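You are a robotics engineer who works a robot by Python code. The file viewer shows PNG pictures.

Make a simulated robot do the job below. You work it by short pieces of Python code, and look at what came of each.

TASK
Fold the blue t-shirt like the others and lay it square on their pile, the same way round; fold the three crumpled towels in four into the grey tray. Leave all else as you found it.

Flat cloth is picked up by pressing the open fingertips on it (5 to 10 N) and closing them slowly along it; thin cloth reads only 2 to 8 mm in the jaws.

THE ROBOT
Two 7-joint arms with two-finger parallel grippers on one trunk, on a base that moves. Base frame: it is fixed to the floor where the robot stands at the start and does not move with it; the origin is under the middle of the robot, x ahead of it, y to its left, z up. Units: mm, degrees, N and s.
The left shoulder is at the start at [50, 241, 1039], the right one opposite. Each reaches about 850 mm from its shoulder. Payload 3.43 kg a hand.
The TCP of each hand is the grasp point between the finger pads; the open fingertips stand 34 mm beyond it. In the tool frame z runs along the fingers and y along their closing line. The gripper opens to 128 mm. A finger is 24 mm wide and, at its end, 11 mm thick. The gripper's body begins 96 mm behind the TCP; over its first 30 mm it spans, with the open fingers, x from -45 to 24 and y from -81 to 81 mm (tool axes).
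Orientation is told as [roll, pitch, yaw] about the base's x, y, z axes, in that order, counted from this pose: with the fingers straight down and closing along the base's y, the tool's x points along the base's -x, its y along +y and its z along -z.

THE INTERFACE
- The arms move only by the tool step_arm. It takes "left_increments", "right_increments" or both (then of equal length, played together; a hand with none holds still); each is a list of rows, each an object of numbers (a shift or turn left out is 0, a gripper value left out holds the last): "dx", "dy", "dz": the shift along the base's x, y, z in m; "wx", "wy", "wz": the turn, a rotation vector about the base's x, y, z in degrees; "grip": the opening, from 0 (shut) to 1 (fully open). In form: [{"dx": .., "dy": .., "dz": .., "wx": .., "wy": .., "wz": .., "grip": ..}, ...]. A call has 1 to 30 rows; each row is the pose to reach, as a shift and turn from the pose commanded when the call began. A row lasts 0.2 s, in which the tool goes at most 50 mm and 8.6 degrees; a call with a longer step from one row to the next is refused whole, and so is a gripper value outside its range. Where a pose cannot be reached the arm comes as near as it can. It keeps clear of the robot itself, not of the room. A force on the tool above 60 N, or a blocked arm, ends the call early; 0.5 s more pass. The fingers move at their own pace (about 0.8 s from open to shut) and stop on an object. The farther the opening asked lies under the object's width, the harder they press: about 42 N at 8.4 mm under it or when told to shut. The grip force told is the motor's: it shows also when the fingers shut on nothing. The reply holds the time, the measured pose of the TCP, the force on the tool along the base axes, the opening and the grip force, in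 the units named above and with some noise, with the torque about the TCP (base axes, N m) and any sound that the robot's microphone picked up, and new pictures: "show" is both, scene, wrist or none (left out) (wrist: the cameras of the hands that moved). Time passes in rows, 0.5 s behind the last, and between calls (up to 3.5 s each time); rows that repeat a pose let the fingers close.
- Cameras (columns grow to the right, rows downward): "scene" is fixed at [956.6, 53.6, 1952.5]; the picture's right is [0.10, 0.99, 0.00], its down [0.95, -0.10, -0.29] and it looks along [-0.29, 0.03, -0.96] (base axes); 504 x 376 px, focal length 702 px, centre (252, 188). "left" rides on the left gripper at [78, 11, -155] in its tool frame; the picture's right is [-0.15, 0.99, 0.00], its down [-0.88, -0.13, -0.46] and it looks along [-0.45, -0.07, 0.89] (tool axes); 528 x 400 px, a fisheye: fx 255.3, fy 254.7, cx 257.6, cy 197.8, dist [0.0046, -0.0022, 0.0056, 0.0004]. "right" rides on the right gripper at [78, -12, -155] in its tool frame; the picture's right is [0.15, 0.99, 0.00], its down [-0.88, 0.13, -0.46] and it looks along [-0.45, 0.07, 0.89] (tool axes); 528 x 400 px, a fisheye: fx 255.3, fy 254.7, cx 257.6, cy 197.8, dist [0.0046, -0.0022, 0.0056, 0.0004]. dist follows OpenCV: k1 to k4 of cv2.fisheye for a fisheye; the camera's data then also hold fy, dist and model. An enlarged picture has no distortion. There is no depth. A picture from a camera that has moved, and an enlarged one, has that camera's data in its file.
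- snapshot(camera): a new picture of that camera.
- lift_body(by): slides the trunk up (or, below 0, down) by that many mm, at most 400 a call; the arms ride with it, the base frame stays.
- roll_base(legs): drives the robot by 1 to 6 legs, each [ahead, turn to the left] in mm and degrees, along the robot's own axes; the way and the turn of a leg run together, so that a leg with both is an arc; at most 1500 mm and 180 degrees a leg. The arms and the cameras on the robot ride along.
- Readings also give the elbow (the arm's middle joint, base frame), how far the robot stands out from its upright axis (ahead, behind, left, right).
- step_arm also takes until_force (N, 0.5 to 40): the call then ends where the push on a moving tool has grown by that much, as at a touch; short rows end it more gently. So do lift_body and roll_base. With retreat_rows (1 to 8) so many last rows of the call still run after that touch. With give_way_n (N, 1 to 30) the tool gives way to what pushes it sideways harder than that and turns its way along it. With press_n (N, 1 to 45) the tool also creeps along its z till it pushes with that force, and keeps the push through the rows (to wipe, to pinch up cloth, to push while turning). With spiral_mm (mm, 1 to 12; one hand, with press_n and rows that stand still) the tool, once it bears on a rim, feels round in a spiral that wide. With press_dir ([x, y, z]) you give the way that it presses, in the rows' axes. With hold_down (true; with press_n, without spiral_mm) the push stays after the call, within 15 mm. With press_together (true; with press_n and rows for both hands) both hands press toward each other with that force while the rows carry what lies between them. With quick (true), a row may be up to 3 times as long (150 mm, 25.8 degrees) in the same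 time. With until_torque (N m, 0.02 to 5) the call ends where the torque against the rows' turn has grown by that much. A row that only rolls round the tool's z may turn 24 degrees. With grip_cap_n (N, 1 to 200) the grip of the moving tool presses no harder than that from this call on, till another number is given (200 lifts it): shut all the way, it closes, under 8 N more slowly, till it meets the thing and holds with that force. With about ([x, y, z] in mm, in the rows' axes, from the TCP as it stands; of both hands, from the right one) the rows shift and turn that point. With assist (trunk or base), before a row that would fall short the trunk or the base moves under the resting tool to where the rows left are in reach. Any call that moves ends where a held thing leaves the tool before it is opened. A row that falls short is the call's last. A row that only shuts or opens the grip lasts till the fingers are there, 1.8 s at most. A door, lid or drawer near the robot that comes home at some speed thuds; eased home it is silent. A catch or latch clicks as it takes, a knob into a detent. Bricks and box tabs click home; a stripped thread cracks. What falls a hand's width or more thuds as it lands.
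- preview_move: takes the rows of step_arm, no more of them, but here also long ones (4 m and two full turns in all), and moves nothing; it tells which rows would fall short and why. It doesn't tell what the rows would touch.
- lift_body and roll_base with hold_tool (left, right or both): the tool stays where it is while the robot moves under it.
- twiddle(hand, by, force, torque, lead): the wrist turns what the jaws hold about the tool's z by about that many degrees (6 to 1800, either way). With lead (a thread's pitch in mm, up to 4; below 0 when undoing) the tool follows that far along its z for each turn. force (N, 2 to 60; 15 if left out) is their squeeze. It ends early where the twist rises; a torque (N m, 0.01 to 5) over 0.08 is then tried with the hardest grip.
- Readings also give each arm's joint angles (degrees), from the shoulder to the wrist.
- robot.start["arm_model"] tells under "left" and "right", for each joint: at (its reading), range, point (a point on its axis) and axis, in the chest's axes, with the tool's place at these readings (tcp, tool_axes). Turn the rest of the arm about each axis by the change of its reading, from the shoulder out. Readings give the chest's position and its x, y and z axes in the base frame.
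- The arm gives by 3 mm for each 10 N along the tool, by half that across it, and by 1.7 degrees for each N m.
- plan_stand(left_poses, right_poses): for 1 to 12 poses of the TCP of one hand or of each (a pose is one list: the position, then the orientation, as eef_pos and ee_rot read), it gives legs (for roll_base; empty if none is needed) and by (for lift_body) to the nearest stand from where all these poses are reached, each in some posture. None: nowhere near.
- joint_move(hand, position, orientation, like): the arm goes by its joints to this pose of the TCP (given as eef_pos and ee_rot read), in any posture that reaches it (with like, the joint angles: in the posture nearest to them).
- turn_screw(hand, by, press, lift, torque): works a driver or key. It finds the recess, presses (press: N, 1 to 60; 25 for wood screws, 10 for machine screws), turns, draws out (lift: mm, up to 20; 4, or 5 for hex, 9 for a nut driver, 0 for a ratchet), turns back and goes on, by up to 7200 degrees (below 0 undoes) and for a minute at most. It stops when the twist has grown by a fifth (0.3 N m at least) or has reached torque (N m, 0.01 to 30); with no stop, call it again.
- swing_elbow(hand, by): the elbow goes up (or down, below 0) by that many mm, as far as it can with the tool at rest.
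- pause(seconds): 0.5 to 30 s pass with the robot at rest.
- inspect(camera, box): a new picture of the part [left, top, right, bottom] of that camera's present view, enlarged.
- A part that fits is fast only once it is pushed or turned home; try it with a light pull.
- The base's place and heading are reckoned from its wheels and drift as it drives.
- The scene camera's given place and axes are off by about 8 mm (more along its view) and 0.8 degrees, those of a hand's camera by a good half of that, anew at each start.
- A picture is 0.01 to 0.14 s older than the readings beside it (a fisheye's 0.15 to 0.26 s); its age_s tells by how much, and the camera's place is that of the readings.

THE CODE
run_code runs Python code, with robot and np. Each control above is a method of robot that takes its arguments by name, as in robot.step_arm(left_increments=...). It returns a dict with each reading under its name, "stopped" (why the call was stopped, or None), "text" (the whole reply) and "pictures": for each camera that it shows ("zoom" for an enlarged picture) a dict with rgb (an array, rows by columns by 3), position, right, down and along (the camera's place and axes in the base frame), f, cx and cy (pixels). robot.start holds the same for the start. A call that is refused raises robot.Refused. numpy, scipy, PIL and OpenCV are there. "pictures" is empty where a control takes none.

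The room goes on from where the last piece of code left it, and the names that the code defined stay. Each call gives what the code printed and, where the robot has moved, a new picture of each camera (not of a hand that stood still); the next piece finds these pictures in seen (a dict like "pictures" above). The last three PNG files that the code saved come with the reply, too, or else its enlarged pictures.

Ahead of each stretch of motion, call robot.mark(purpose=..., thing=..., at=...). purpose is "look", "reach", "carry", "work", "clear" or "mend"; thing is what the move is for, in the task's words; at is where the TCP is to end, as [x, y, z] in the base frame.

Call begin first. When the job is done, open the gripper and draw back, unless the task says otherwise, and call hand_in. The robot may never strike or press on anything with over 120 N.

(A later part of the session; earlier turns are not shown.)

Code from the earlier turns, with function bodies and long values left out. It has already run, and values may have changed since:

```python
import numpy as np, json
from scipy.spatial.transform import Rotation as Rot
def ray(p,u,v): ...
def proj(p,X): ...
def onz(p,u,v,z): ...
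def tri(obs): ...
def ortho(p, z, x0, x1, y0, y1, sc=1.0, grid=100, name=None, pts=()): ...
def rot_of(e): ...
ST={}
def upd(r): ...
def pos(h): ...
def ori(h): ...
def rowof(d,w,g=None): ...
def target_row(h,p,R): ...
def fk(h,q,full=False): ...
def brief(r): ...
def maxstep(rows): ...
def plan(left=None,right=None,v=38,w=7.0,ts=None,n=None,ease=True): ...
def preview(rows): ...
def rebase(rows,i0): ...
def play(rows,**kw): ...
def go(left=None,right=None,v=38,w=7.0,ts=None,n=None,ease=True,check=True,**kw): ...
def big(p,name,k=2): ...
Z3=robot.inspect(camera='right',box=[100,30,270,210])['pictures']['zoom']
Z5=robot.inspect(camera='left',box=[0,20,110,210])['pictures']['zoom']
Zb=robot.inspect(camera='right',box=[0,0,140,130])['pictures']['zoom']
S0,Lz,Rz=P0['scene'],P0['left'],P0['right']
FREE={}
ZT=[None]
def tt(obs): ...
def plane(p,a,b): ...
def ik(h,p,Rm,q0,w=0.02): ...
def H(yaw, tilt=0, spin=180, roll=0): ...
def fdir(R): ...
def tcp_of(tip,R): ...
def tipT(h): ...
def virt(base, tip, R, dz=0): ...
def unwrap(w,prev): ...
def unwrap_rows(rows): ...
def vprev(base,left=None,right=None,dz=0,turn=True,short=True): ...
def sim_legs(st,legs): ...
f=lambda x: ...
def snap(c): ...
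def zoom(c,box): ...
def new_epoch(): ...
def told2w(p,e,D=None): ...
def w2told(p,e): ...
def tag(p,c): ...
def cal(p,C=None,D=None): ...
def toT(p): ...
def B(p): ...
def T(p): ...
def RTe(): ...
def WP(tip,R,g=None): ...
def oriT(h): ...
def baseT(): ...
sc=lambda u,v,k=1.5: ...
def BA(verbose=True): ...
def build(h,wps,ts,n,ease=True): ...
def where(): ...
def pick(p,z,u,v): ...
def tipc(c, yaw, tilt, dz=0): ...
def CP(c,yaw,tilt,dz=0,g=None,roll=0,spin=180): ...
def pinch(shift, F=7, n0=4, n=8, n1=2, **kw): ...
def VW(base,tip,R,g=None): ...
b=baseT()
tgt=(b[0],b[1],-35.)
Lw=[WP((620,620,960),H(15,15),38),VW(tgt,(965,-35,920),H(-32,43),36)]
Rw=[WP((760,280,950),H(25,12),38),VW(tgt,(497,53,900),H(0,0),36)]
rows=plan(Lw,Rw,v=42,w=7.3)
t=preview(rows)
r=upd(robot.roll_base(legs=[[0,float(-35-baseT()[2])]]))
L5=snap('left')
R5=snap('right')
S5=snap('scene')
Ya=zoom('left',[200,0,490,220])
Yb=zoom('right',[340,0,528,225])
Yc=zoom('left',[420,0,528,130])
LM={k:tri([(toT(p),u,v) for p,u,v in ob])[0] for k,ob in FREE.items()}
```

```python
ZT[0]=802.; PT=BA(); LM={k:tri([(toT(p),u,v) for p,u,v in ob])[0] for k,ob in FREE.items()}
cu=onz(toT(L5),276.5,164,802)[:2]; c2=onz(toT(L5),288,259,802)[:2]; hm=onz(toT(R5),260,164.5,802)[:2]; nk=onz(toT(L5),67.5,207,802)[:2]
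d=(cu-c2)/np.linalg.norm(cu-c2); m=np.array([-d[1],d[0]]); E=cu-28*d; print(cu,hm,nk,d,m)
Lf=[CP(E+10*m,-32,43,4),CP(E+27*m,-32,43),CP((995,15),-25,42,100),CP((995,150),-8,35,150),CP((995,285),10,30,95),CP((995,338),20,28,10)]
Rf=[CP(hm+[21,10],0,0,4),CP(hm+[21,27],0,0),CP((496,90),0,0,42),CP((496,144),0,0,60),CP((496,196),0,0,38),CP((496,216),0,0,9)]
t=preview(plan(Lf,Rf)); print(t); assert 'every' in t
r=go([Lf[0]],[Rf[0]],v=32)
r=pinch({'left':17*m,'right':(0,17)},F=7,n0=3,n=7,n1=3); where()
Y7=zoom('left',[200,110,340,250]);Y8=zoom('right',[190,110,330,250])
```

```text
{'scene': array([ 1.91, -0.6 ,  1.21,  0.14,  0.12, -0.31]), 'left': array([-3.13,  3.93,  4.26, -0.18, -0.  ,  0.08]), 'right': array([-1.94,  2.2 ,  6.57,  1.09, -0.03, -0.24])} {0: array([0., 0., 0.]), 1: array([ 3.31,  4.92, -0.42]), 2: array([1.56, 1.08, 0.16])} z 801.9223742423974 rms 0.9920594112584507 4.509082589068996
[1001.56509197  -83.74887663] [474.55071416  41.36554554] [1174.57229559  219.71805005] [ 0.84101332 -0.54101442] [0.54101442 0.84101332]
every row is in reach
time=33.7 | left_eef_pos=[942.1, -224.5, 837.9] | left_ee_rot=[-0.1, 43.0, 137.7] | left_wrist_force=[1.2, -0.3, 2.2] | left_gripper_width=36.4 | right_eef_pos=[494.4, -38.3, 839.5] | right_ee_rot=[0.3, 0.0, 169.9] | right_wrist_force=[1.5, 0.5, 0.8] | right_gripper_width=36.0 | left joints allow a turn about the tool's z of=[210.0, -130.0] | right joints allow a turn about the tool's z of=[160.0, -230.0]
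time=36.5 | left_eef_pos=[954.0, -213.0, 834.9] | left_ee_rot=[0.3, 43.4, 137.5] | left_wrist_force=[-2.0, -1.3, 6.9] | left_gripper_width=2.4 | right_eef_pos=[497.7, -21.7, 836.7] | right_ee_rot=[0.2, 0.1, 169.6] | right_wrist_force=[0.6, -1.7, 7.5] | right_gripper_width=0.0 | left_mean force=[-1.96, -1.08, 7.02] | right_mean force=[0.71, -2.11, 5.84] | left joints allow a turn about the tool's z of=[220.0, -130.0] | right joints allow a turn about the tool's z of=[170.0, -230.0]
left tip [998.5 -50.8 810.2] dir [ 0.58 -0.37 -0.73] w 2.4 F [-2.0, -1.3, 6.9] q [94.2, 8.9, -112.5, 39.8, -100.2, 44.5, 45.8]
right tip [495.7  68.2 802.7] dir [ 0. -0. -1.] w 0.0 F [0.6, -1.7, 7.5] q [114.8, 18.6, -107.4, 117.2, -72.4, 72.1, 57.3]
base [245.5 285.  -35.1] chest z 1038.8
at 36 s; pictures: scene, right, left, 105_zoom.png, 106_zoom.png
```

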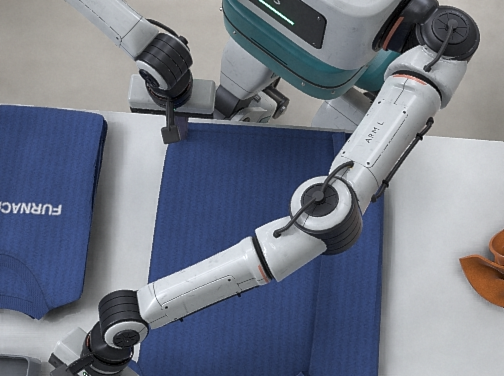

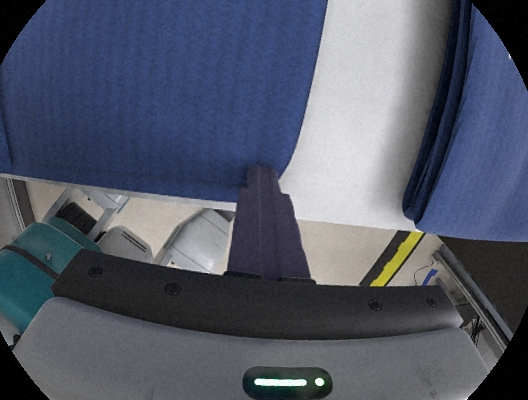

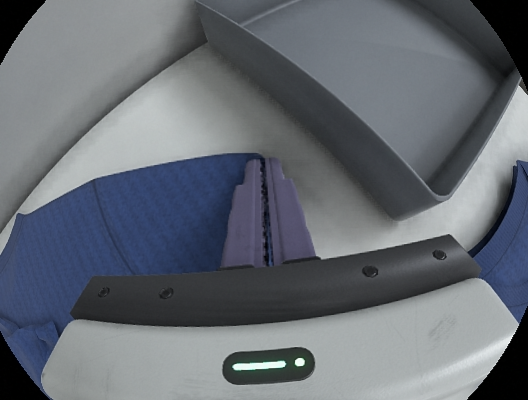

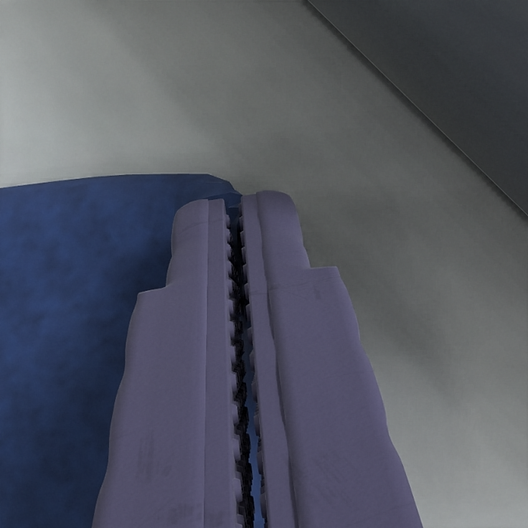

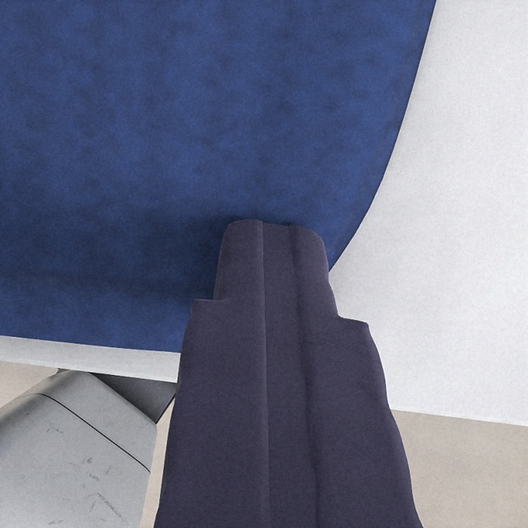

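```python
robot.mark(purpose='mend',thing="the blue t-shirt's right hem corner",at=list(map(float,B((496,72,840)))))
r=go(right=[CP((496,69),0,0,10,0),CP((497,73),0,0,9,38)],ts=np.array([0.35,1]),n=5); where()
R6=snap('right'); Y8=zoom('right',[190,110,330,250])
ortho(toT(R6),802,430,600,-20,150,4,20,'a.png');
```

```text
time=37.7 | left_eef_pos=[954.2, -213.0, 834.9] | left_ee_rot=[0.3, 43.4, 137.6] | left_wrist_force=[-2.3, -0.8, 7.6] | left_gripper_width=2.4 | right_eef_pos=[498.8, -17.4, 841.4] | right_ee_rot=[-0.3, 0.0, 169.6] | right_wrist_force=[-0.8, 0.3, -0.7] | right_gripper_width=38.4 | right joints allow a turn about the tool's z of=[170.0, -230.0]
left tip [998.7 -50.7 810.2] dir [ 0.58 -0.37 -0.73] w 2.4 F [-2.3, -0.8, 7.6] q [94.2, 8.9, -112.5, 39.8, -100.2, 44.5, 45.8]
right tip [496.   73.  807.4] dir [ 0.    0.01 -1.  ] w 38.4 F [-0.8, 0.3, -0.7] q [115.1, 18.4, -106.6, 117.0, -71.6, 72.4, 57.4]
base [245.5 285.  -35.1] chest z 1038.7
at 38 s; pictures: scene, right, a.png
```

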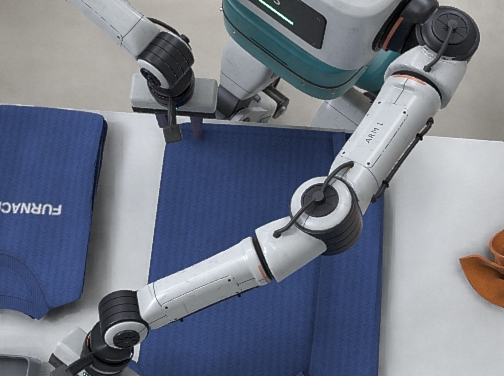

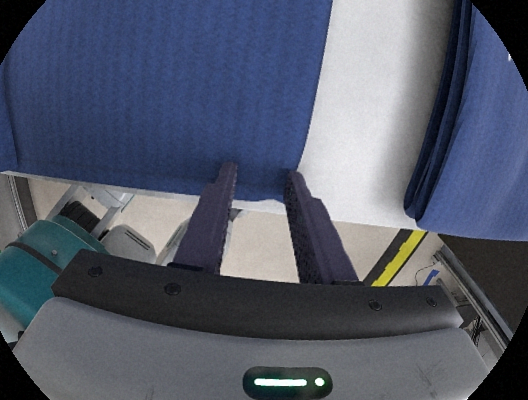

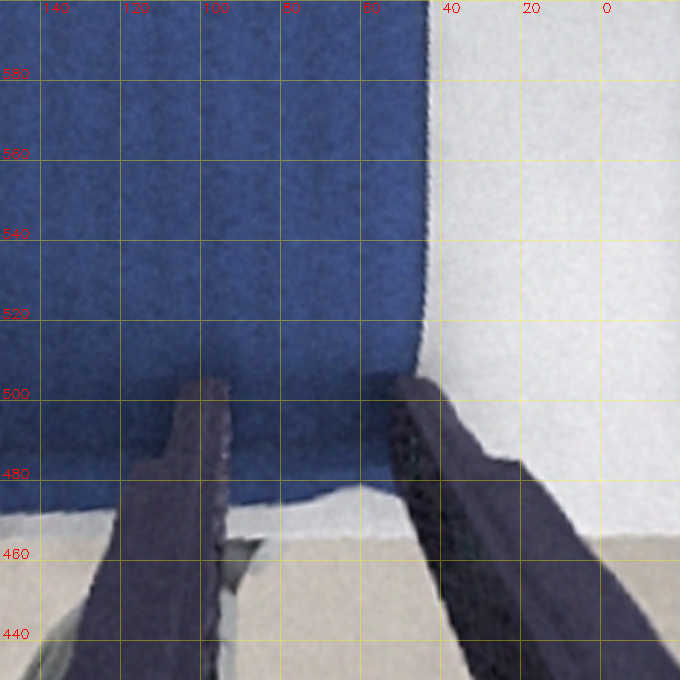

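```python
r=pinch({'right':(0,19)},F=7,n0=3,n=7,n1=3); where()
assert ST['right_gripper_width']>1.5
Lf=[CP((994,10),-25,42,100),CP((994,149),-8,35,150),CP((994,288),10,30,95),CP((994,341),20,28,11)]
Rf=[CP((496,106),0,0,36),CP((496,144),0,0,50),CP((496,182),0,0,32),CP((496,198),0,0,9)]
robot.mark(purpose='work',thing="the blue t-shirt's right side",at=list(map(float,Lf[-1][0])))
r=go(Lf,Rf,v=28); where()
L4=snap('left');R4=snap('right');S4=snap('scene')
ortho(toT(S4),805,440,960,0,600,1.4,50,'a.png')
ortho(toT(L4),805,840,1220,0,600,1.4,50,'b.png');
```

```text
time=40.4 | left_eef_pos=[954.2, -212.9, 834.9] | left_ee_rot=[0.2, 43.4, 137.5] | left_wrist_force=[-1.9, -0.9, 7.3] | left_gripper_width=2.4 | right_eef_pos=[502.9, 0.9, 836.8] | right_ee_rot=[-0.3, 0.0, 169.7] | right_wrist_force=[0.7, -2.4, 6.2] | right_gripper_width=6.8 | left_mean force=[-1.92, -0.93, 7.25] | right_mean force=[0.76, -2.45, 7.15] | right joints allow a turn about the tool's z of=[160.0, -230.0]
left tip [998.7 -50.6 810.2] dir [ 0.58 -0.37 -0.73] w 2.4 F [-1.9, -0.9, 7.3] q [94.2, 8.9, -112.5, 39.8, -100.2, 44.5, 45.8]
right tip [496.7  91.7 802.8] dir [-0.    0.01 -1.  ] w 6.8 F [0.7, -2.4, 6.2] q [114.5, 15.1, -106.0, 116.6, -71.9, 71.7, 60.3]
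base [245.5 285.  -35.1] chest z 1038.7
time=44.8 | left_eef_pos=[1029.3, 156.3, 844.7] | left_ee_rot=[0.0, 27.7, -169.8] | left_wrist_force=[-0.6, -0.8, 1.2] | left_gripper_width=2.0 | right_eef_pos=[521.5, 106.0, 843.2] | right_ee_rot=[0.2, -0.1, 169.7] | right_wrist_force=[0.1, -0.9, 1.7] | right_gripper_width=4.4 | left joints allow a turn about the tool's z of=[250.0, -90.0] | right joints allow a turn about the tool's z of=[120.0, -250.0]
left tip [1001.7  344.1  814.6] dir [ 0.44  0.16 -0.89] w 2.0 F [-0.6, -0.8, 1.2] q [113.0, 52.5, -122.7, 81.4, -102.1, 74.6, 85.3]
right tip [496.2 198.1 809.2] dir [-0. -0. -1.] w 4.4 F [0.1, -0.9, 1.7] q [116.6, -3.2, -100.8, 110.8, -68.1, 70.5, 72.6]
base [245.5 285.  -35.1] chest z 1038.9
at 45 s; pictures: scene, right, left, a.png, b.png
```

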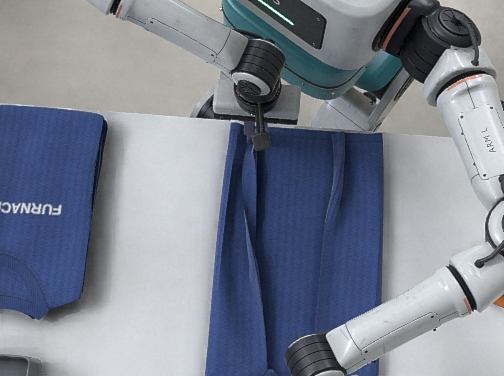

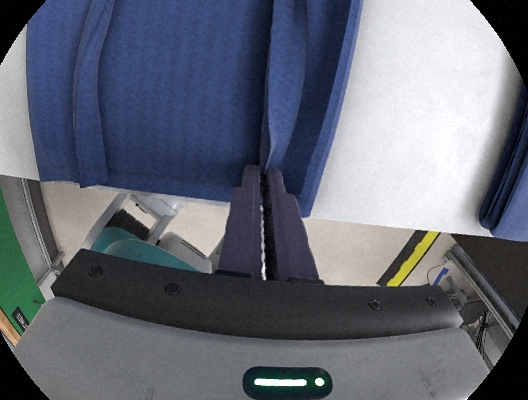

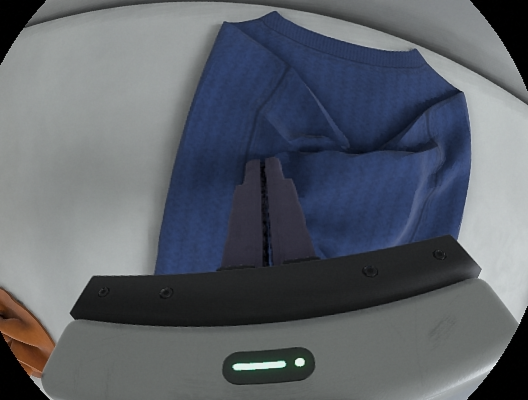

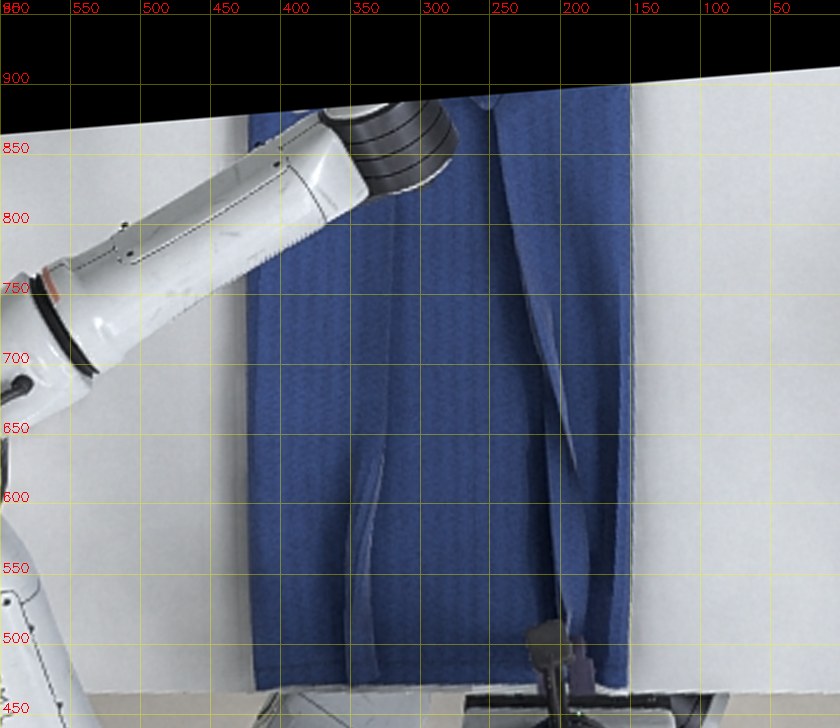

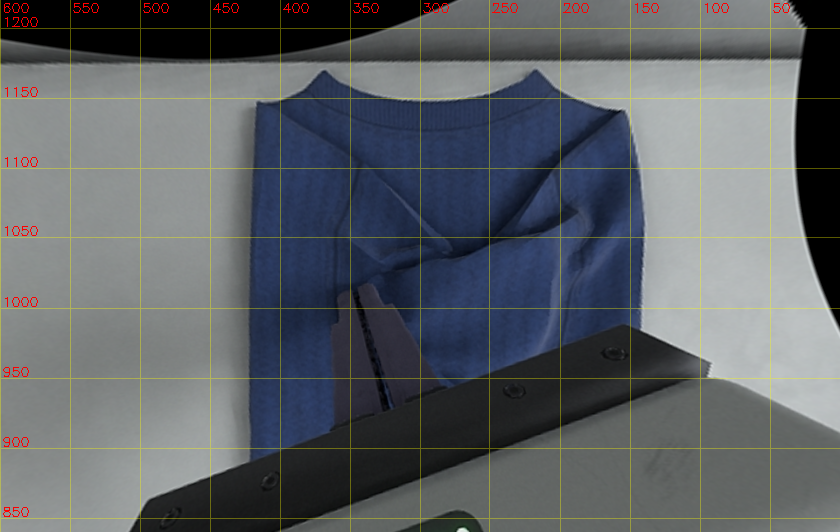

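```python
Lr=[CP((996,352),20,28,12,0),CP((995,358),20,28,13,34),CP((985,385),20,28,22,36),CP((940,380),10,28,125,38)]
Rr=[CP((496,201),0,0,9,0),CP((496,208),0,0,9,34),CP((500,255),0,0,12,40),CP((520,225),0,0,110,40)]
robot.mark(purpose='clear',thing="the blue t-shirt's right side",at=list(map(float,Lr[-1][0])))
r=go(Lr,Rr,ts=np.array([0.15,0.42,0.68,1]),n=14); where()
L4=snap('left');R4=snap('right');S4=snap('scene')
ortho(toT(S4),805,440,960,0,600,1.4,50,'a.png')
ortho(toT(L4),805,840,1220,0,600,1.4,50,'b.png');
```

```text
time=48.1 | left_eef_pos=[983.3, 206.4, 960.6] | left_ee_rot=[-0.4, 27.9, 179.3] | left_wrist_force=[1.6, -1.1, -2.0] | left_gripper_width=38.0 | right_eef_pos=[549.0, 128.4, 944.8] | right_ee_rot=[-0.1, -0.1, 169.8] | right_wrist_force=[1.2, 0.6, -1.6] | right_gripper_width=40.0 | left joints allow a turn about the tool's z of=[240.0, -100.0] | right joints allow a turn about the tool's z of=[120.0, -250.0]
left tip [948.3 382.5 930.6] dir [ 0.46  0.08 -0.88] w 38.0 F [1.6, -1.1, -2.0] q [126.9, 66.4, -113.5, 97.2, -101.4, 90.7, 71.2]
right tip [519.2 225.3 910.8] dir [-0.  0. -1.] w 40.0 F [1.2, 0.6, -1.6] q [122.4, -5.9, -89.0, 97.6, -58.2, 83.6, 67.0]
base [245.5 285.  -35.1] chest z 1039.2
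at 48 s; pictures: scene, right, left, a.png, b.png
```

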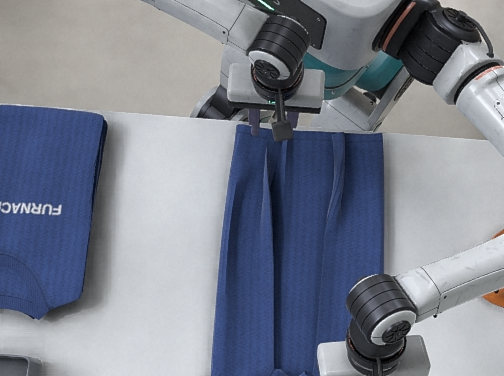

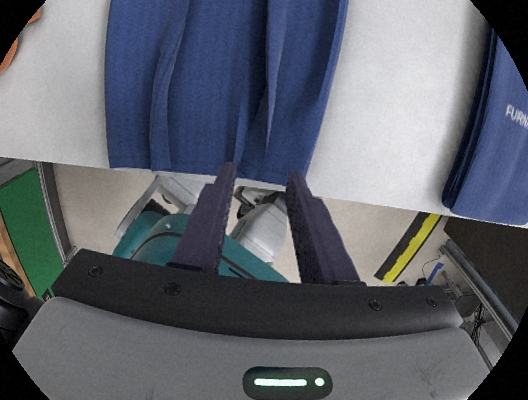

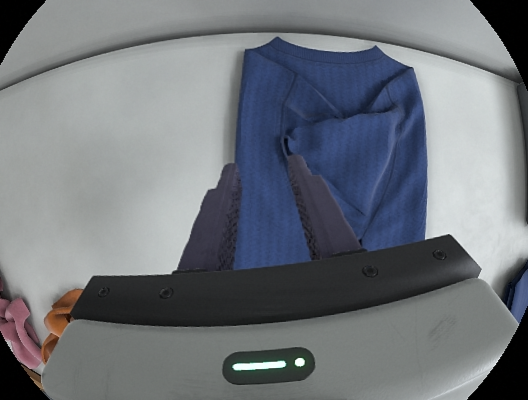

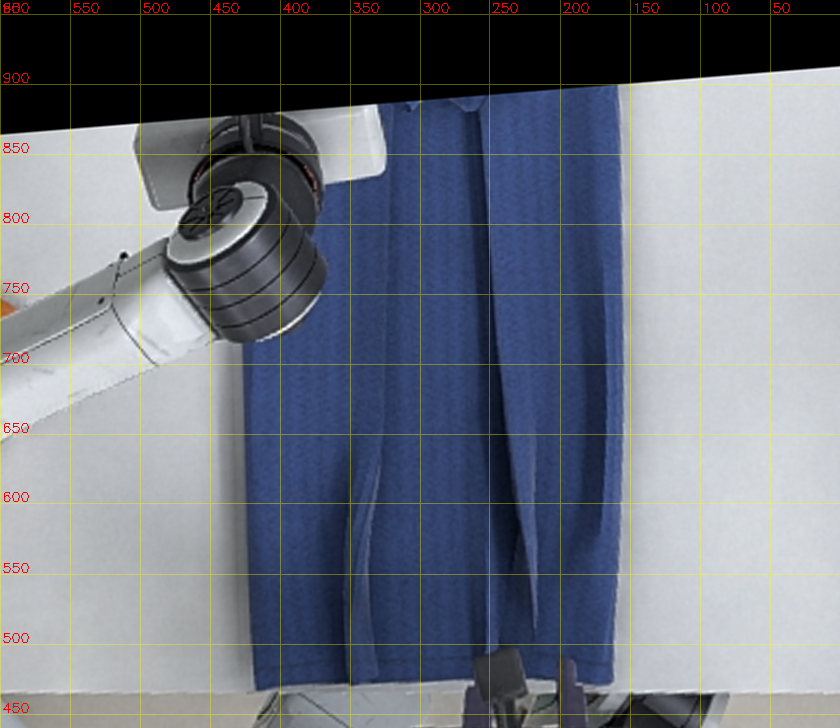

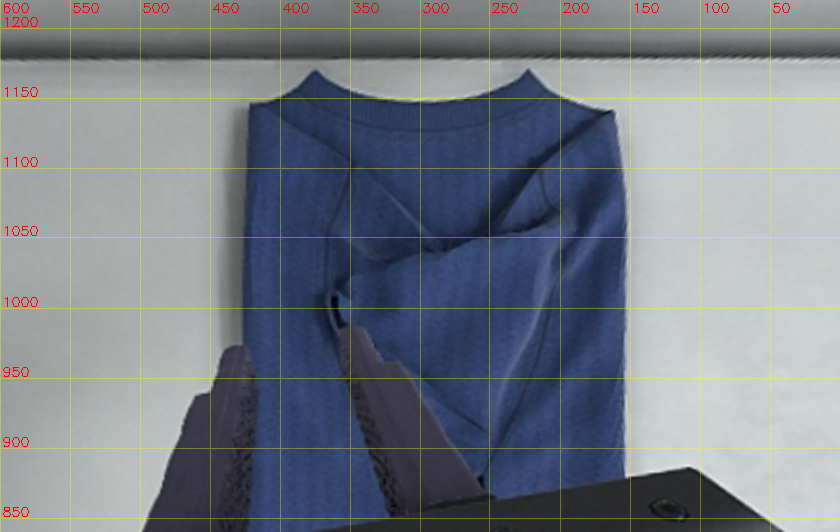

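```python
def vprev2(base,left=None,right=None,dz=0):
    kw={}
    for h,L in (('left',left),('right',right)):
        if L: kw[h+'_increments']=unwrap_rows([target_row(h,*virt(base,t,R,dz)) for t,R in L])
    try: t=robot.preview_move(**kw)['text']
    except robot.Refused as e: t='REFUSED '+str(e)
    return t.replace('; with assist the robot looks for a place from which the rows are in reach','').replace(' (1 is at the shoulder)','')
def virt(base,tip,R,dz=0):
    Rb=Rot.from_euler('z',base[2],degrees=True); p=Rb.inv().apply(tcp_of(tip,R)-[base[0],base[1],dz]); Rr=Rb.inv()*R
    x,y,hd=ST['robot x, y, heading']; Rc=Rot.from_euler('z',hd,degrees=True)
    return Rc.apply(p)+[x,y,0],Rc*Rr
def RF(base,x,y,z,yaw=0,tilt=0):
    # a pose given in the robot's own axes at a stand -> table axes
    Rb=Rot.from_euler('z',base[2],degrees=True); return (Rb.apply([x,y,z])+[base[0],base[1],0],H(yaw+base[2],tilt))
def PY(a): return Rot.from_euler('y',-a,degrees=True)   # pitch the fingers toward +u
def PX(a): return Rot.from_euler('x',a,degrees=True)    # pitch the fingers toward +v
b=(245.5,285,0)
for top,pt in (((520,1150),30),((540,1200),45),((560,1200),45),((580,1220),50),((520,1100),15)):
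    L=[RF(b,450,200,950,40),((495,395,880),H(90)),((495,395,806),H(90)),((top[0],395,top[1]),PY(pt)*H(90)),((700,395,1000),PY(20)*H(90)),((840,395,815),H(90))]
    R=[RF(b,330,-120,950,-20),((495,188,880),H(-90)),((495,188,806),H(-90)),((top[0],188,top[1]),PY(pt)*H(-90)),((700,188,1000),PY(20)*H(-90)),((840,188,815),H(-90))]
    print(top,pt,vprev2(b,L,R))
print()
for b in [(250,0,60),(250,50,60),(250,0,70),(250,60,75),(250,-30,55),(250,100,75)]:
  for uf in (550,600):
    L=[RF(b,400,200,950,0),RF(b,350,50,950,10),((uf,183,900),H(90)),((uf,183,808),H(90))]
    R=[RF(b,450,-200,950,0),RF(b,560,-150,950,10),((uf,400,900),H(90)),((uf,400,808),H(90))]
    print(b,uf,vprev2(b,L,R))
```

```text
(520, 1150) 30 right hand would fall short: row 4 (row 4: the arm would meet the robot's body; short by 50.0 mm and 4.0 degrees; another posture of the arm reaches the last pose)
(540, 1200) 45 left hand would fall short: row 4 (row 4: joint 1, 7 at its end; short by 167.0 mm and 20.0 degrees; another posture of the arm reaches the last pose)
right hand would fall short: row 4, 5 (row 4: joint 1, 7 at its end; short by 143.0 mm and 20.0 degrees; another posture of the arm reaches the last pose)
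(560, 1200) 45 right hand would fall short: row 4 (row 4: the arm would meet the robot's body; short by 72.0 mm and 10.0 degrees; another posture of the arm reaches the last pose)
(580, 1220) 50 right hand would fall short: row 4 (row 4: the arm would meet the robot's body; short by 75.0 mm and 11.0 degrees; another posture of the arm reaches the last pose)
(520, 1100) 15 every row is in reach

(250, 0, 60) 550 left hand would fall short: row 3 (row 3: the arm would meet the robot's body; short by 23.0 mm and 2.0 degrees; no clear posture reaches the last pose from here; it does with the tool turned by [-15.0, 26.0, 0.0] degrees about the base axes)
(250, 0, 60) 600 left hand would fall short: row 3, 4 (row 3: the arm would meet the robot's body; short by 65.0 mm and 5.0 degrees; no clear posture reaches the last pose from here; it does with the tool turned by [-15.0, 26.0, 0.0] degrees about the base axes)
(250, 50, 60) 550 left hand would fall short: row 3, 4 (row 3: the arm would meet the robot's body; short by 55.0 mm and 4.0 degrees; no clear posture reaches the last pose from here; it does with the tool turned by [-15.0, 26.0, 0.0] degrees about the base axes)
(250, 50, 60) 600 left hand would fall short: row 3, 4 (row 3: the arm would meet the robot's body; short by 96.0 mm and 6.0 degrees; no clear posture reaches the last pose from here)
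(250, 0, 70) 550 left hand would fall short: row 3, 4 (row 3: the arm would meet the robot's body; short by 78.0 mm and 3.0 degrees; no clear posture reaches the last pose from here)
(250, 0, 70) 600 left hand would fall short: row 3, 4 (row 3: the arm would meet the robot's body; short by 124.0 mm and 4.0 degrees; no clear posture reaches the last pose from here)
(250, 60, 75) 550 left hand would fall short: row 3, 4 (row 3: the arm would meet the robot's body; short by 130.0 mm and 1.0 degrees; no clear posture reaches the last pose from here)
(250, 60, 75) 600 left hand would fall short: row 3, 4 (row 3: the arm would meet the robot's body; short by 175.0 mm and 2.0 degrees; no clear posture reaches the last pose from here)
(250, -30, 55) 550 every row is in reach
(250, -30, 55) 600 left hand would fall short: row 3, 4 (row 3: the arm would meet the robot's body; short by 24.0 mm and 3.0 degrees; no clear posture reaches the last pose from here; it does with the tool turned by [-15.0, 3.0, 0.0] degrees about the base axes)
right hand would fall short: row 3, 4 (row 3: the arm would meet the other arm; short by 12.0 mm and 2.0 degrees; another posture of the arm reaches the last pose)
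(250, 100, 75) 550 left hand would fall short: row 3, 4 (row 3: the arm would meet the robot's body; short by 151.0 mm and 2.0 degrees; no clear posture reaches the last pose from here)
(250, 100, 75) 600 left hand would fall short: row 3, 4 (row 3: the arm would meet the robot's body; short by 194.0 mm and 2.0 degrees; no clear posture reaches the last pose from here)
at 48 s; pictures: scene
```

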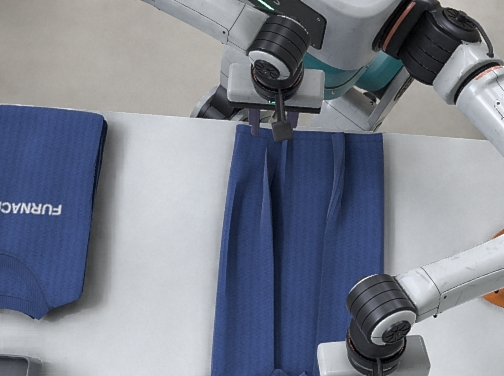

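```python
for dz in (120,185):
  for b in [(250,-30,55),(250,20,55),(250,20,45),(250,70,55),(250,-30,45)]:
    out=[]
    for uf in (540,580,620):
        L=[RF(b,400,200,950+dz,0),RF(b,350,50,950+dz/2,10),((uf,183,900),PY(11)*H(90)),((uf,183,806),PY(11)*H(90))]
        R=[RF(b,450,-200,950+dz,0),RF(b,560,-150,950+dz/2,10),((uf,400,900),PY(11)*H(90)),((uf,400,806),PY(11)*H(90))]
        t=vprev2(b,L,R,dz); out.append('ok' if 'every' in t else t.split(';')[0][:5]+t.split(';')[0][27:]+t.split(';')[1][:22])
    print(dz,b,out)
```

```text
120 (250, -30, 55) ['ok', 'ok', 'ok']
120 (250, 20, 55) ['ok', 'ok', 'ok']
120 (250, 20, 45) ['ok', 'ok', 'ok']
120 (250, 70, 55) ['ok', "left  row 3, 4 (row 3: the arm would meet the robot's body short by 12.0 mm and ", "left  row 3, 4 (row 3: the arm would meet the robot's body short by 44.0 mm and "]
120 (250, -30, 45) ['ok', 'left  row 3 (row 3: the arm would meet the other arm short by 19.0 mm and ', 'left  row 3 (row 3: the arm would meet the other arm short by 20.0 mm and ']
185 (250, -30, 55) ['ok', 'ok', 'ok']
185 (250, 20, 55) ['ok', 'ok', "left  row 4 (row 4: the arm would meet the robot's body short by 59.0 mm and "]
185 (250, 20, 45) ['ok', 'ok', 'ok']
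185 (250, 70, 55) ['ok', "left  row 3, 4 (row 3: the arm would meet the robot's body short by 12.0 mm and ", "left  row 3, 4 (row 3: the arm would meet the robot's body short by 46.0 mm and "]
185 (250, -30, 45) ["right: row 4 (row 4: the arm would meet the robot's body short by 69.0 mm and ", "right: row 4 (row 4: the arm would meet the robot's body short by 34.0 mm and ", 'right: row 3, 4 (row 3: the arm would meet the other arm short by 20.0 mm and ']
at 48 s; pictures: scene
```

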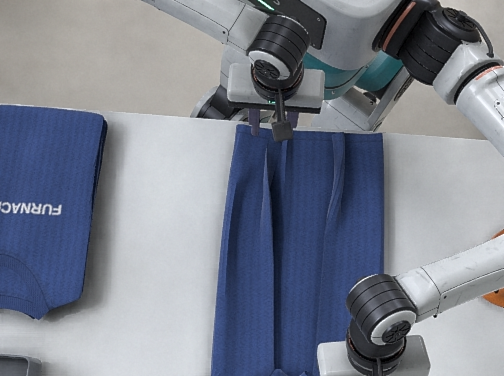

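```python
b=baseT(); tgt=(b[0],b[1],0.)
Lw=[WP((720,400,950),H(35,12),38),VW(tgt,(497,394,890),H(90),38)]
Rw=[WP((470,150,915),H(-60),38),VW(tgt,(497,188,890),H(-90),38)]
rows=plan(Lw,Rw,v=42,w=7.3); t=preview(rows); print(len(rows['left']),t)
assert 'every row' in t
robot.mark(purpose='reach',thing="the blue t-shirt's hem",at=list(map(float,B((497,394,924)))))
r=play(rows)
r=upd(robot.roll_base(legs=[[0,float(0-baseT()[2])]])); brief(r); new_epoch(); where()
L5=snap('left');R5=snap('right');S5=snap('scene')
ortho(toT(L5),804,400,700,100,550,2,20,'a.png')
ortho(toT(R5),804,400,700,50,500,2,20,'b.png');
```

```text
18 every row is in reach
time=52.2 | left_eef_pos=[545.6, 133.4, 923.6] | left_ee_rot=[0.1, 0.0, -135.4] | left_wrist_force=[2.3, 1.6, 0.5] | left_gripper_width=38.0 | right_eef_pos=[398.1, -10.9, 923.8] | right_ee_rot=[0.0, 0.0, 44.6] | right_wrist_force=[0.1, 0.0, -0.9] | right_gripper_width=40.0 | left joints allow a turn about the tool's z of=[360.0, -20.0] | right joints allow a turn about the tool's z of=[20.0, -360.0]
time=54.3 | left_eef_pos=[558.5, 303.2, 923.8] | left_ee_rot=[0.2, -0.1, -99.8] | left_wrist_force=[1.0, 2.0, 0.5] | left_gripper_width=38.0 | right_eef_pos=[523.4, 100.1, 923.8] | right_ee_rot=[0.0, 0.0, 80.3] | right_wrist_force=[-0.1, 0.5, -1.8] | right_gripper_width=40.0
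left tip [497.5 398.8 889.8] dir [ 0. -0. -1.] w 38.0 F [1.0, 2.0, 0.5] q [147.9, 30.8, -116.2, 134.6, -47.0, 66.3, 172.3]
right tip [499.2 192.8 889.8] dir [ 0.  0. -1.] w 40.0 F [-0.1, 0.5, -1.8] q [149.9, 27.5, -117.6, 133.5, -44.5, 63.9, 171.6]
base [243.5 286.8   0.7] chest z 1038.8
at 54 s; pictures: scene, right, left, a.png, b.png
```

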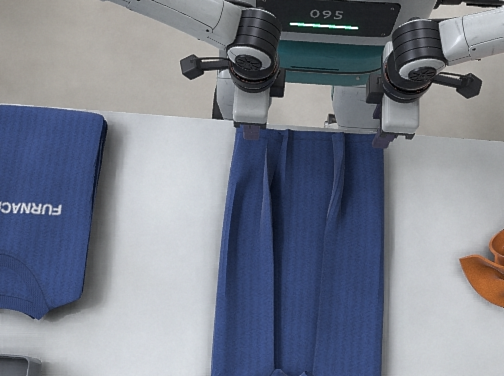

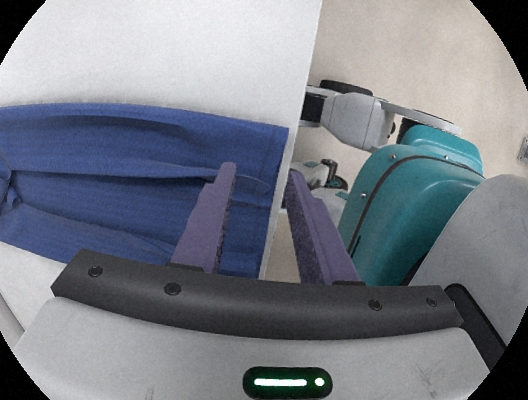

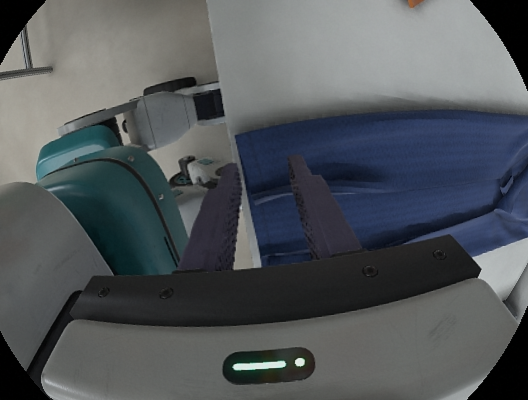

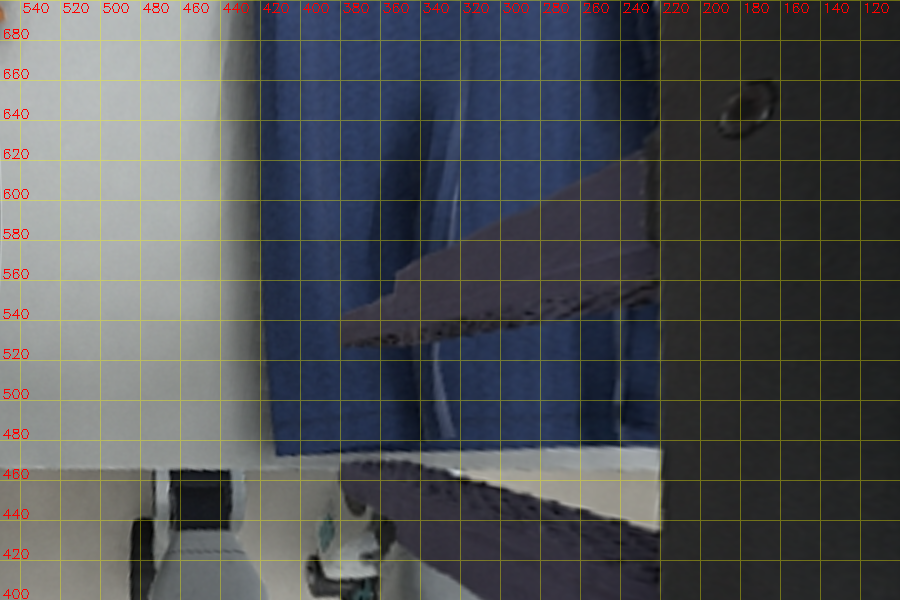

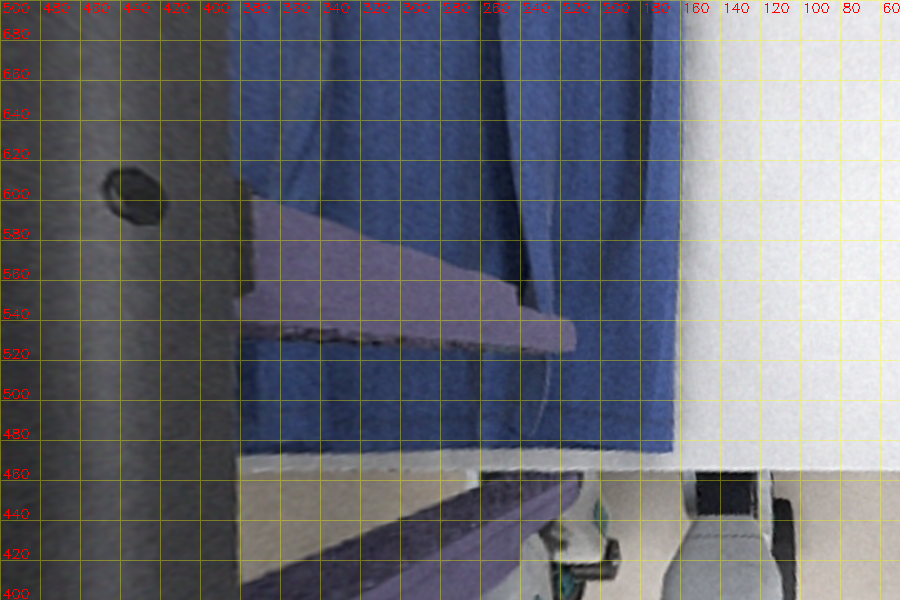

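```python
cl=np.array([0.927,-0.375]); cr=np.array([0.927,0.375])
pl=np.array([484,393.])+19*cl; pr=np.array([486,185.])+19*cr
Lf=[CP(pl,68,0,7),WP((535,381,950),PY(5)*H(68)),WP((535,381,1080),PY(12)*H(68))]
Rf=[CP(pr,-68,0,7),WP((537,197,950),PY(5)*H(-68)),WP((537,197,1080),PY(12)*H(-68))]
t=preview(plan(Lf,Rf)); print(t); assert 'every' in t
r=go([Lf[0]],[Rf[0]],v=30)
r=pinch({'left':19*cl,'right':19*cr},F=8,n0=3,n=7,n1=3); where()
Y7=zoom('left',[200,110,340,250]);Y8=zoom('right',[190,110,330,250])
```

```text
every row is in reach
time=56.0 | left_eef_pos=[560.2, 290.0, 843.0] | left_ee_rot=[-0.1, -0.2, -122.3] | left_wrist_force=[-0.1, 0.8, -1.1] | left_gripper_width=38.0 | right_eef_pos=[527.2, 98.8, 843.2] | right_ee_rot=[0.1, -0.2, 101.9] | right_wrist_force=[-0.6, 0.2, -1.3] | right_gripper_width=38.0 | left joints allow a turn about the tool's z of=[340.0, -70.0] | right joints allow a turn about the tool's z of=[70.0, -340.0]
time=58.8 | left_eef_pos=[575.4, 280.2, 838.7] | left_ee_rot=[-0.1, 0.0, -122.2] | left_wrist_force=[-1.5, 2.7, 8.5] | left_gripper_width=2.0 | right_eef_pos=[544.8, 103.1, 839.2] | right_ee_rot=[0.1, -0.1, 101.7] | right_wrist_force=[-1.3, 1.2, 7.3] | right_gripper_width=5.6 | left_mean force=[-1.32, 2.77, 7.63] | right_mean force=[-1.23, 0.95, 7.05] | left joints allow a turn about the tool's z of=[340.0, -60.0] | right joints allow a turn about the tool's z of=[60.0, -340.0]
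left tip [518.1 379.3 804.7] dir [-0.  0. -1.] w 2.0 F [-1.5, 2.7, 8.5] q [133.5, 22.3, -121.5, 133.7, -64.7, 56.4, 159.4]
right tip [519.6 199.6 805.2] dir [-0.  0. -1.] w 5.6 F [-1.3, 1.2, 7.3] q [136.5, 21.6, -124.2, 134.3, -62.8, 53.7, 159.0]
base [243.5 286.8   0.8] chest z 1038.8
at 59 s; pictures: scene, right, left, 186_zoom.png, 187_zoom.png
```

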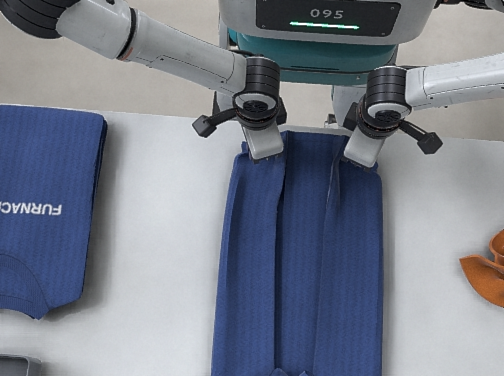

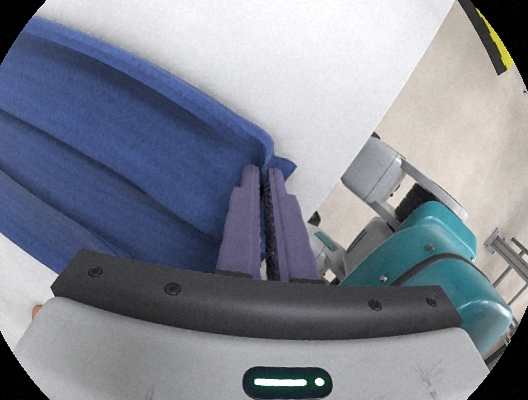

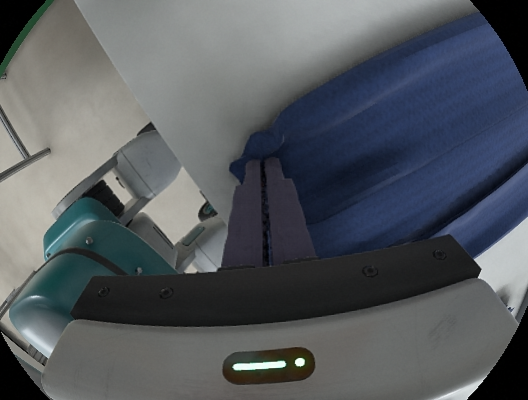

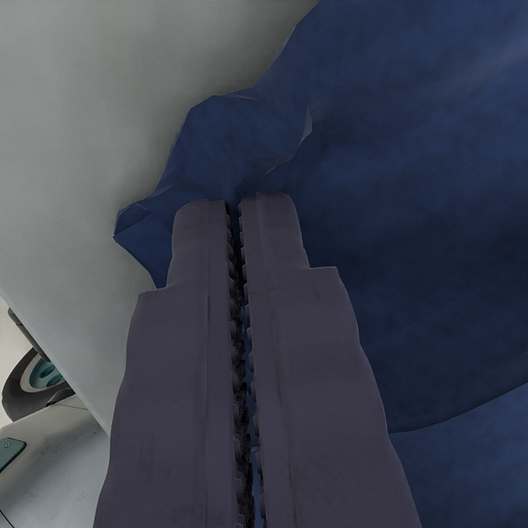

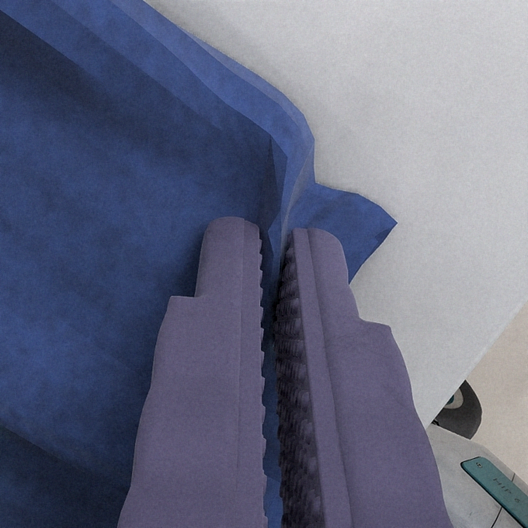

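```python
robot.mark(purpose='work',thing="the blue t-shirt, hem over to the collar",at=list(map(float,Lf[-1][0]+[0,0,120])))
r=go(Lf[1:],Rf[1:],v=28)
if not r['stopped'] and min(ST['left_gripper_width'],ST['right_gripper_width'])>1:
    r=upd(robot.lift_body(by=120)); brief(r)
where()
L5=snap('left');R5=snap('right');S5=snap('scene')
ortho(toT(S5),804,440,960,0,600,1.4,50,'a.png')
ortho(toT(L5),804,500,1200,0,600,1.2,50,'b.png')
ortho(toT(R5),804,500,1200,0,600,1.2,50,'c.png');
```

```text
time=61.6 | left_eef_pos=[586.7, 279.5, 1110.7] | left_ee_rot=[11.1, 4.6, -121.8] | left_wrist_force=[0.2, 0.7, -0.7] | left_gripper_width=2.0 | right_eef_pos=[556.0, 98.0, 1109.7] | right_ee_rot=[-11.2, 4.5, 101.3] | right_wrist_force=[2.3, 0.5, -2.9] | right_gripper_width=3.2 | left joints allow a turn about the tool's z of=[160.0, -30.0] | right joints allow a turn about the tool's z of=[30.0, -160.0]
time=63.6 | left_eef_pos=[586.7, 279.6, 1229.5] | left_ee_rot=[11.0, 4.5, -121.8] | left_wrist_force=[-0.4, 0.5, -1.8] | left_gripper_width=2.0 | right_eef_pos=[556.0, 98.1, 1228.7] | right_ee_rot=[-11.1, 4.5, 101.3] | right_wrist_force=[0.7, -0.5, -1.2] | right_gripper_width=3.2
left tip [ 536.3  380.8 1196.2] dir [ 0.21  0.   -0.98] w 2.0 F [-0.4, 0.5, -1.8] q [157.3, 29.4, -100.7, 109.0, -39.3, 92.4, 143.2]
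right tip [ 538.6  196.6 1195.4] dir [ 0.21 -0.   -0.98] w 3.2 F [0.7, -0.5, -1.2] q [157.2, 30.4, -100.6, 109.7, -39.7, 92.9, 144.7]
base [243.6 286.8   0.8] chest z 1158.9
at 64 s; pictures: scene, right, left, a.png, b.png, c.png
```

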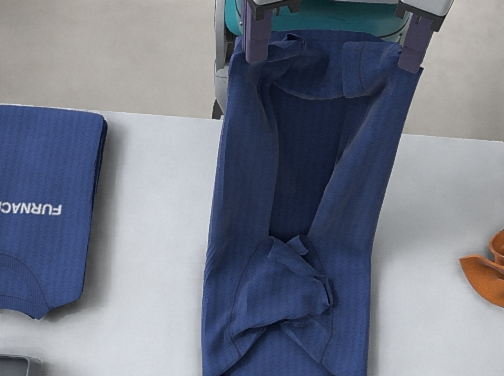

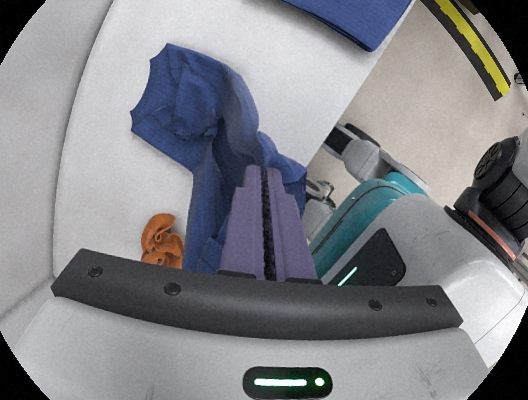

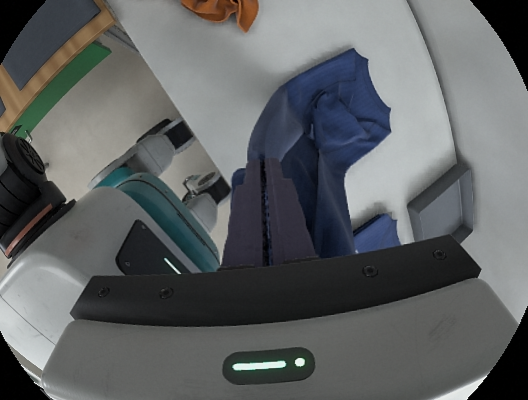

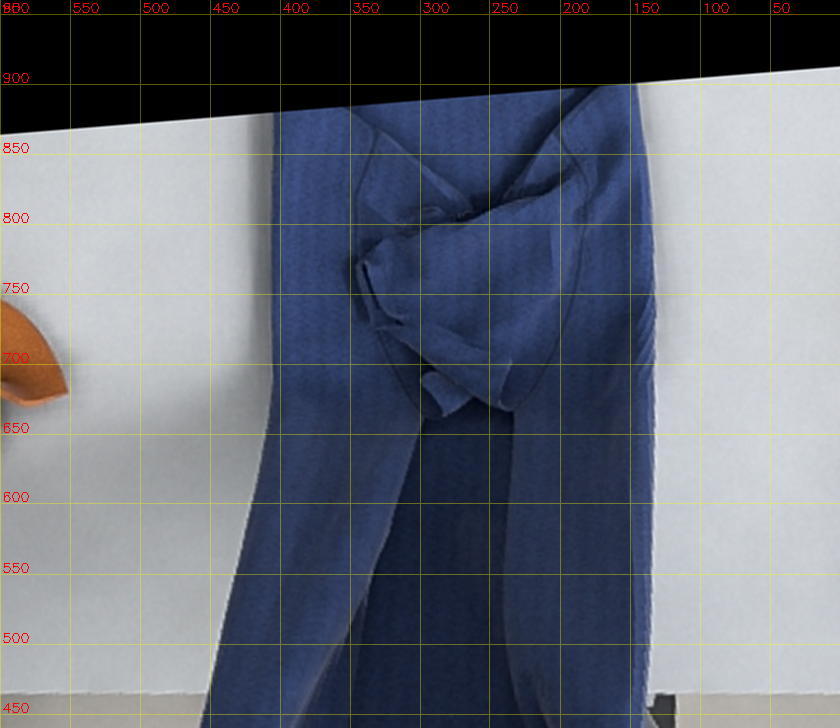

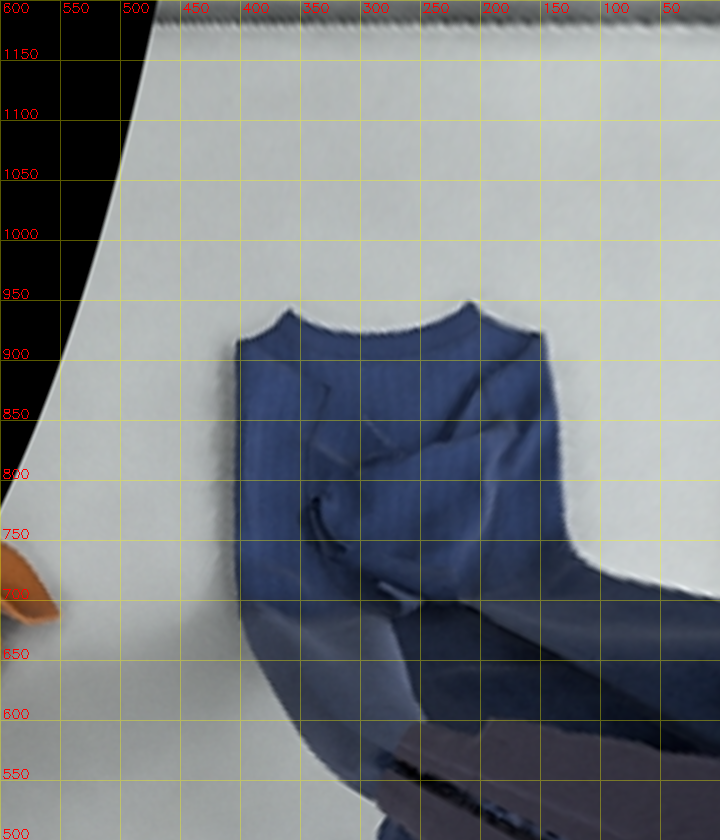

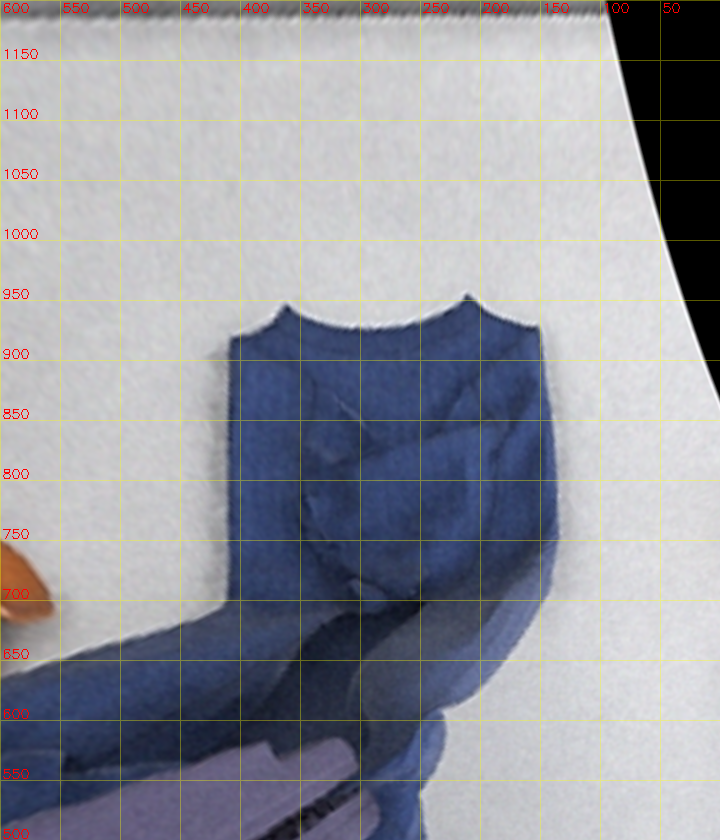

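```python
def both(u,z,pt,vl=371,vr=183,du=3,g=None,yaw=68): return WP((u-du,vl,z),PY(pt)*H(yaw),g),WP((u+du,vr,z),PY(pt)*H(-yaw),g)
W=[both(552,1150,8,375,189),both(588,1102,8,372,185),both(735,968,12),both(845,852,17),both(874,820,18)]
Lf=[w[0] for w in W];Rf=[w[1] for w in W]
robot.mark(purpose='work',thing="the blue t-shirt, hem over to the collar",at=list(map(float,Lf[-1][0])))
r=go(Lf,Rf,v=26); where()
L5=snap('left');R5=snap('right');S5=snap('scene')
ortho(toT(S5),810,440,960,0,600,1.4,50,'a.png')
ortho(toT(L5),806,700,1050,200,550,1.6,50,'b.png')
ortho(toT(R5),806,700,1050,0,350,1.6,50,'c.png');
```

```text
time=68.7 | left_eef_pos=[909.8, 211.0, 853.7] | left_ee_rot=[17.2, 6.7, -121.3] | left_wrist_force=[0.7, 0.5, 1.1] | left_gripper_width=2.0 | right_eef_pos=[882.7, 24.9, 854.0] | right_ee_rot=[-16.9, 6.7, 100.6] | right_wrist_force=[-0.8, 0.0, 0.1] | right_gripper_width=3.2 | left joints allow a turn about the tool's z of=[290.0, -50.0] | right joints allow a turn about the tool's z of=[50.0, -290.0]
left tip [870.2 371.  821.4] dir [ 0.32 -0.   -0.95] w 2.0 F [0.7, 0.5, 1.1] q [100.7, 9.0, -125.9, 68.6, -82.9, 52.4, 126.8]
right tip [876.7 183.1 821.7] dir [ 0.31 -0.   -0.95] w 3.2 F [-0.8, 0.0, 0.1] q [100.1, 14.5, -124.4, 70.5, -85.1, 53.4, 125.7]
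base [243.5 286.8   0.8] chest z 1158.9
at 69 s; pictures: scene, right, left, a.png, b.png, c.png
```

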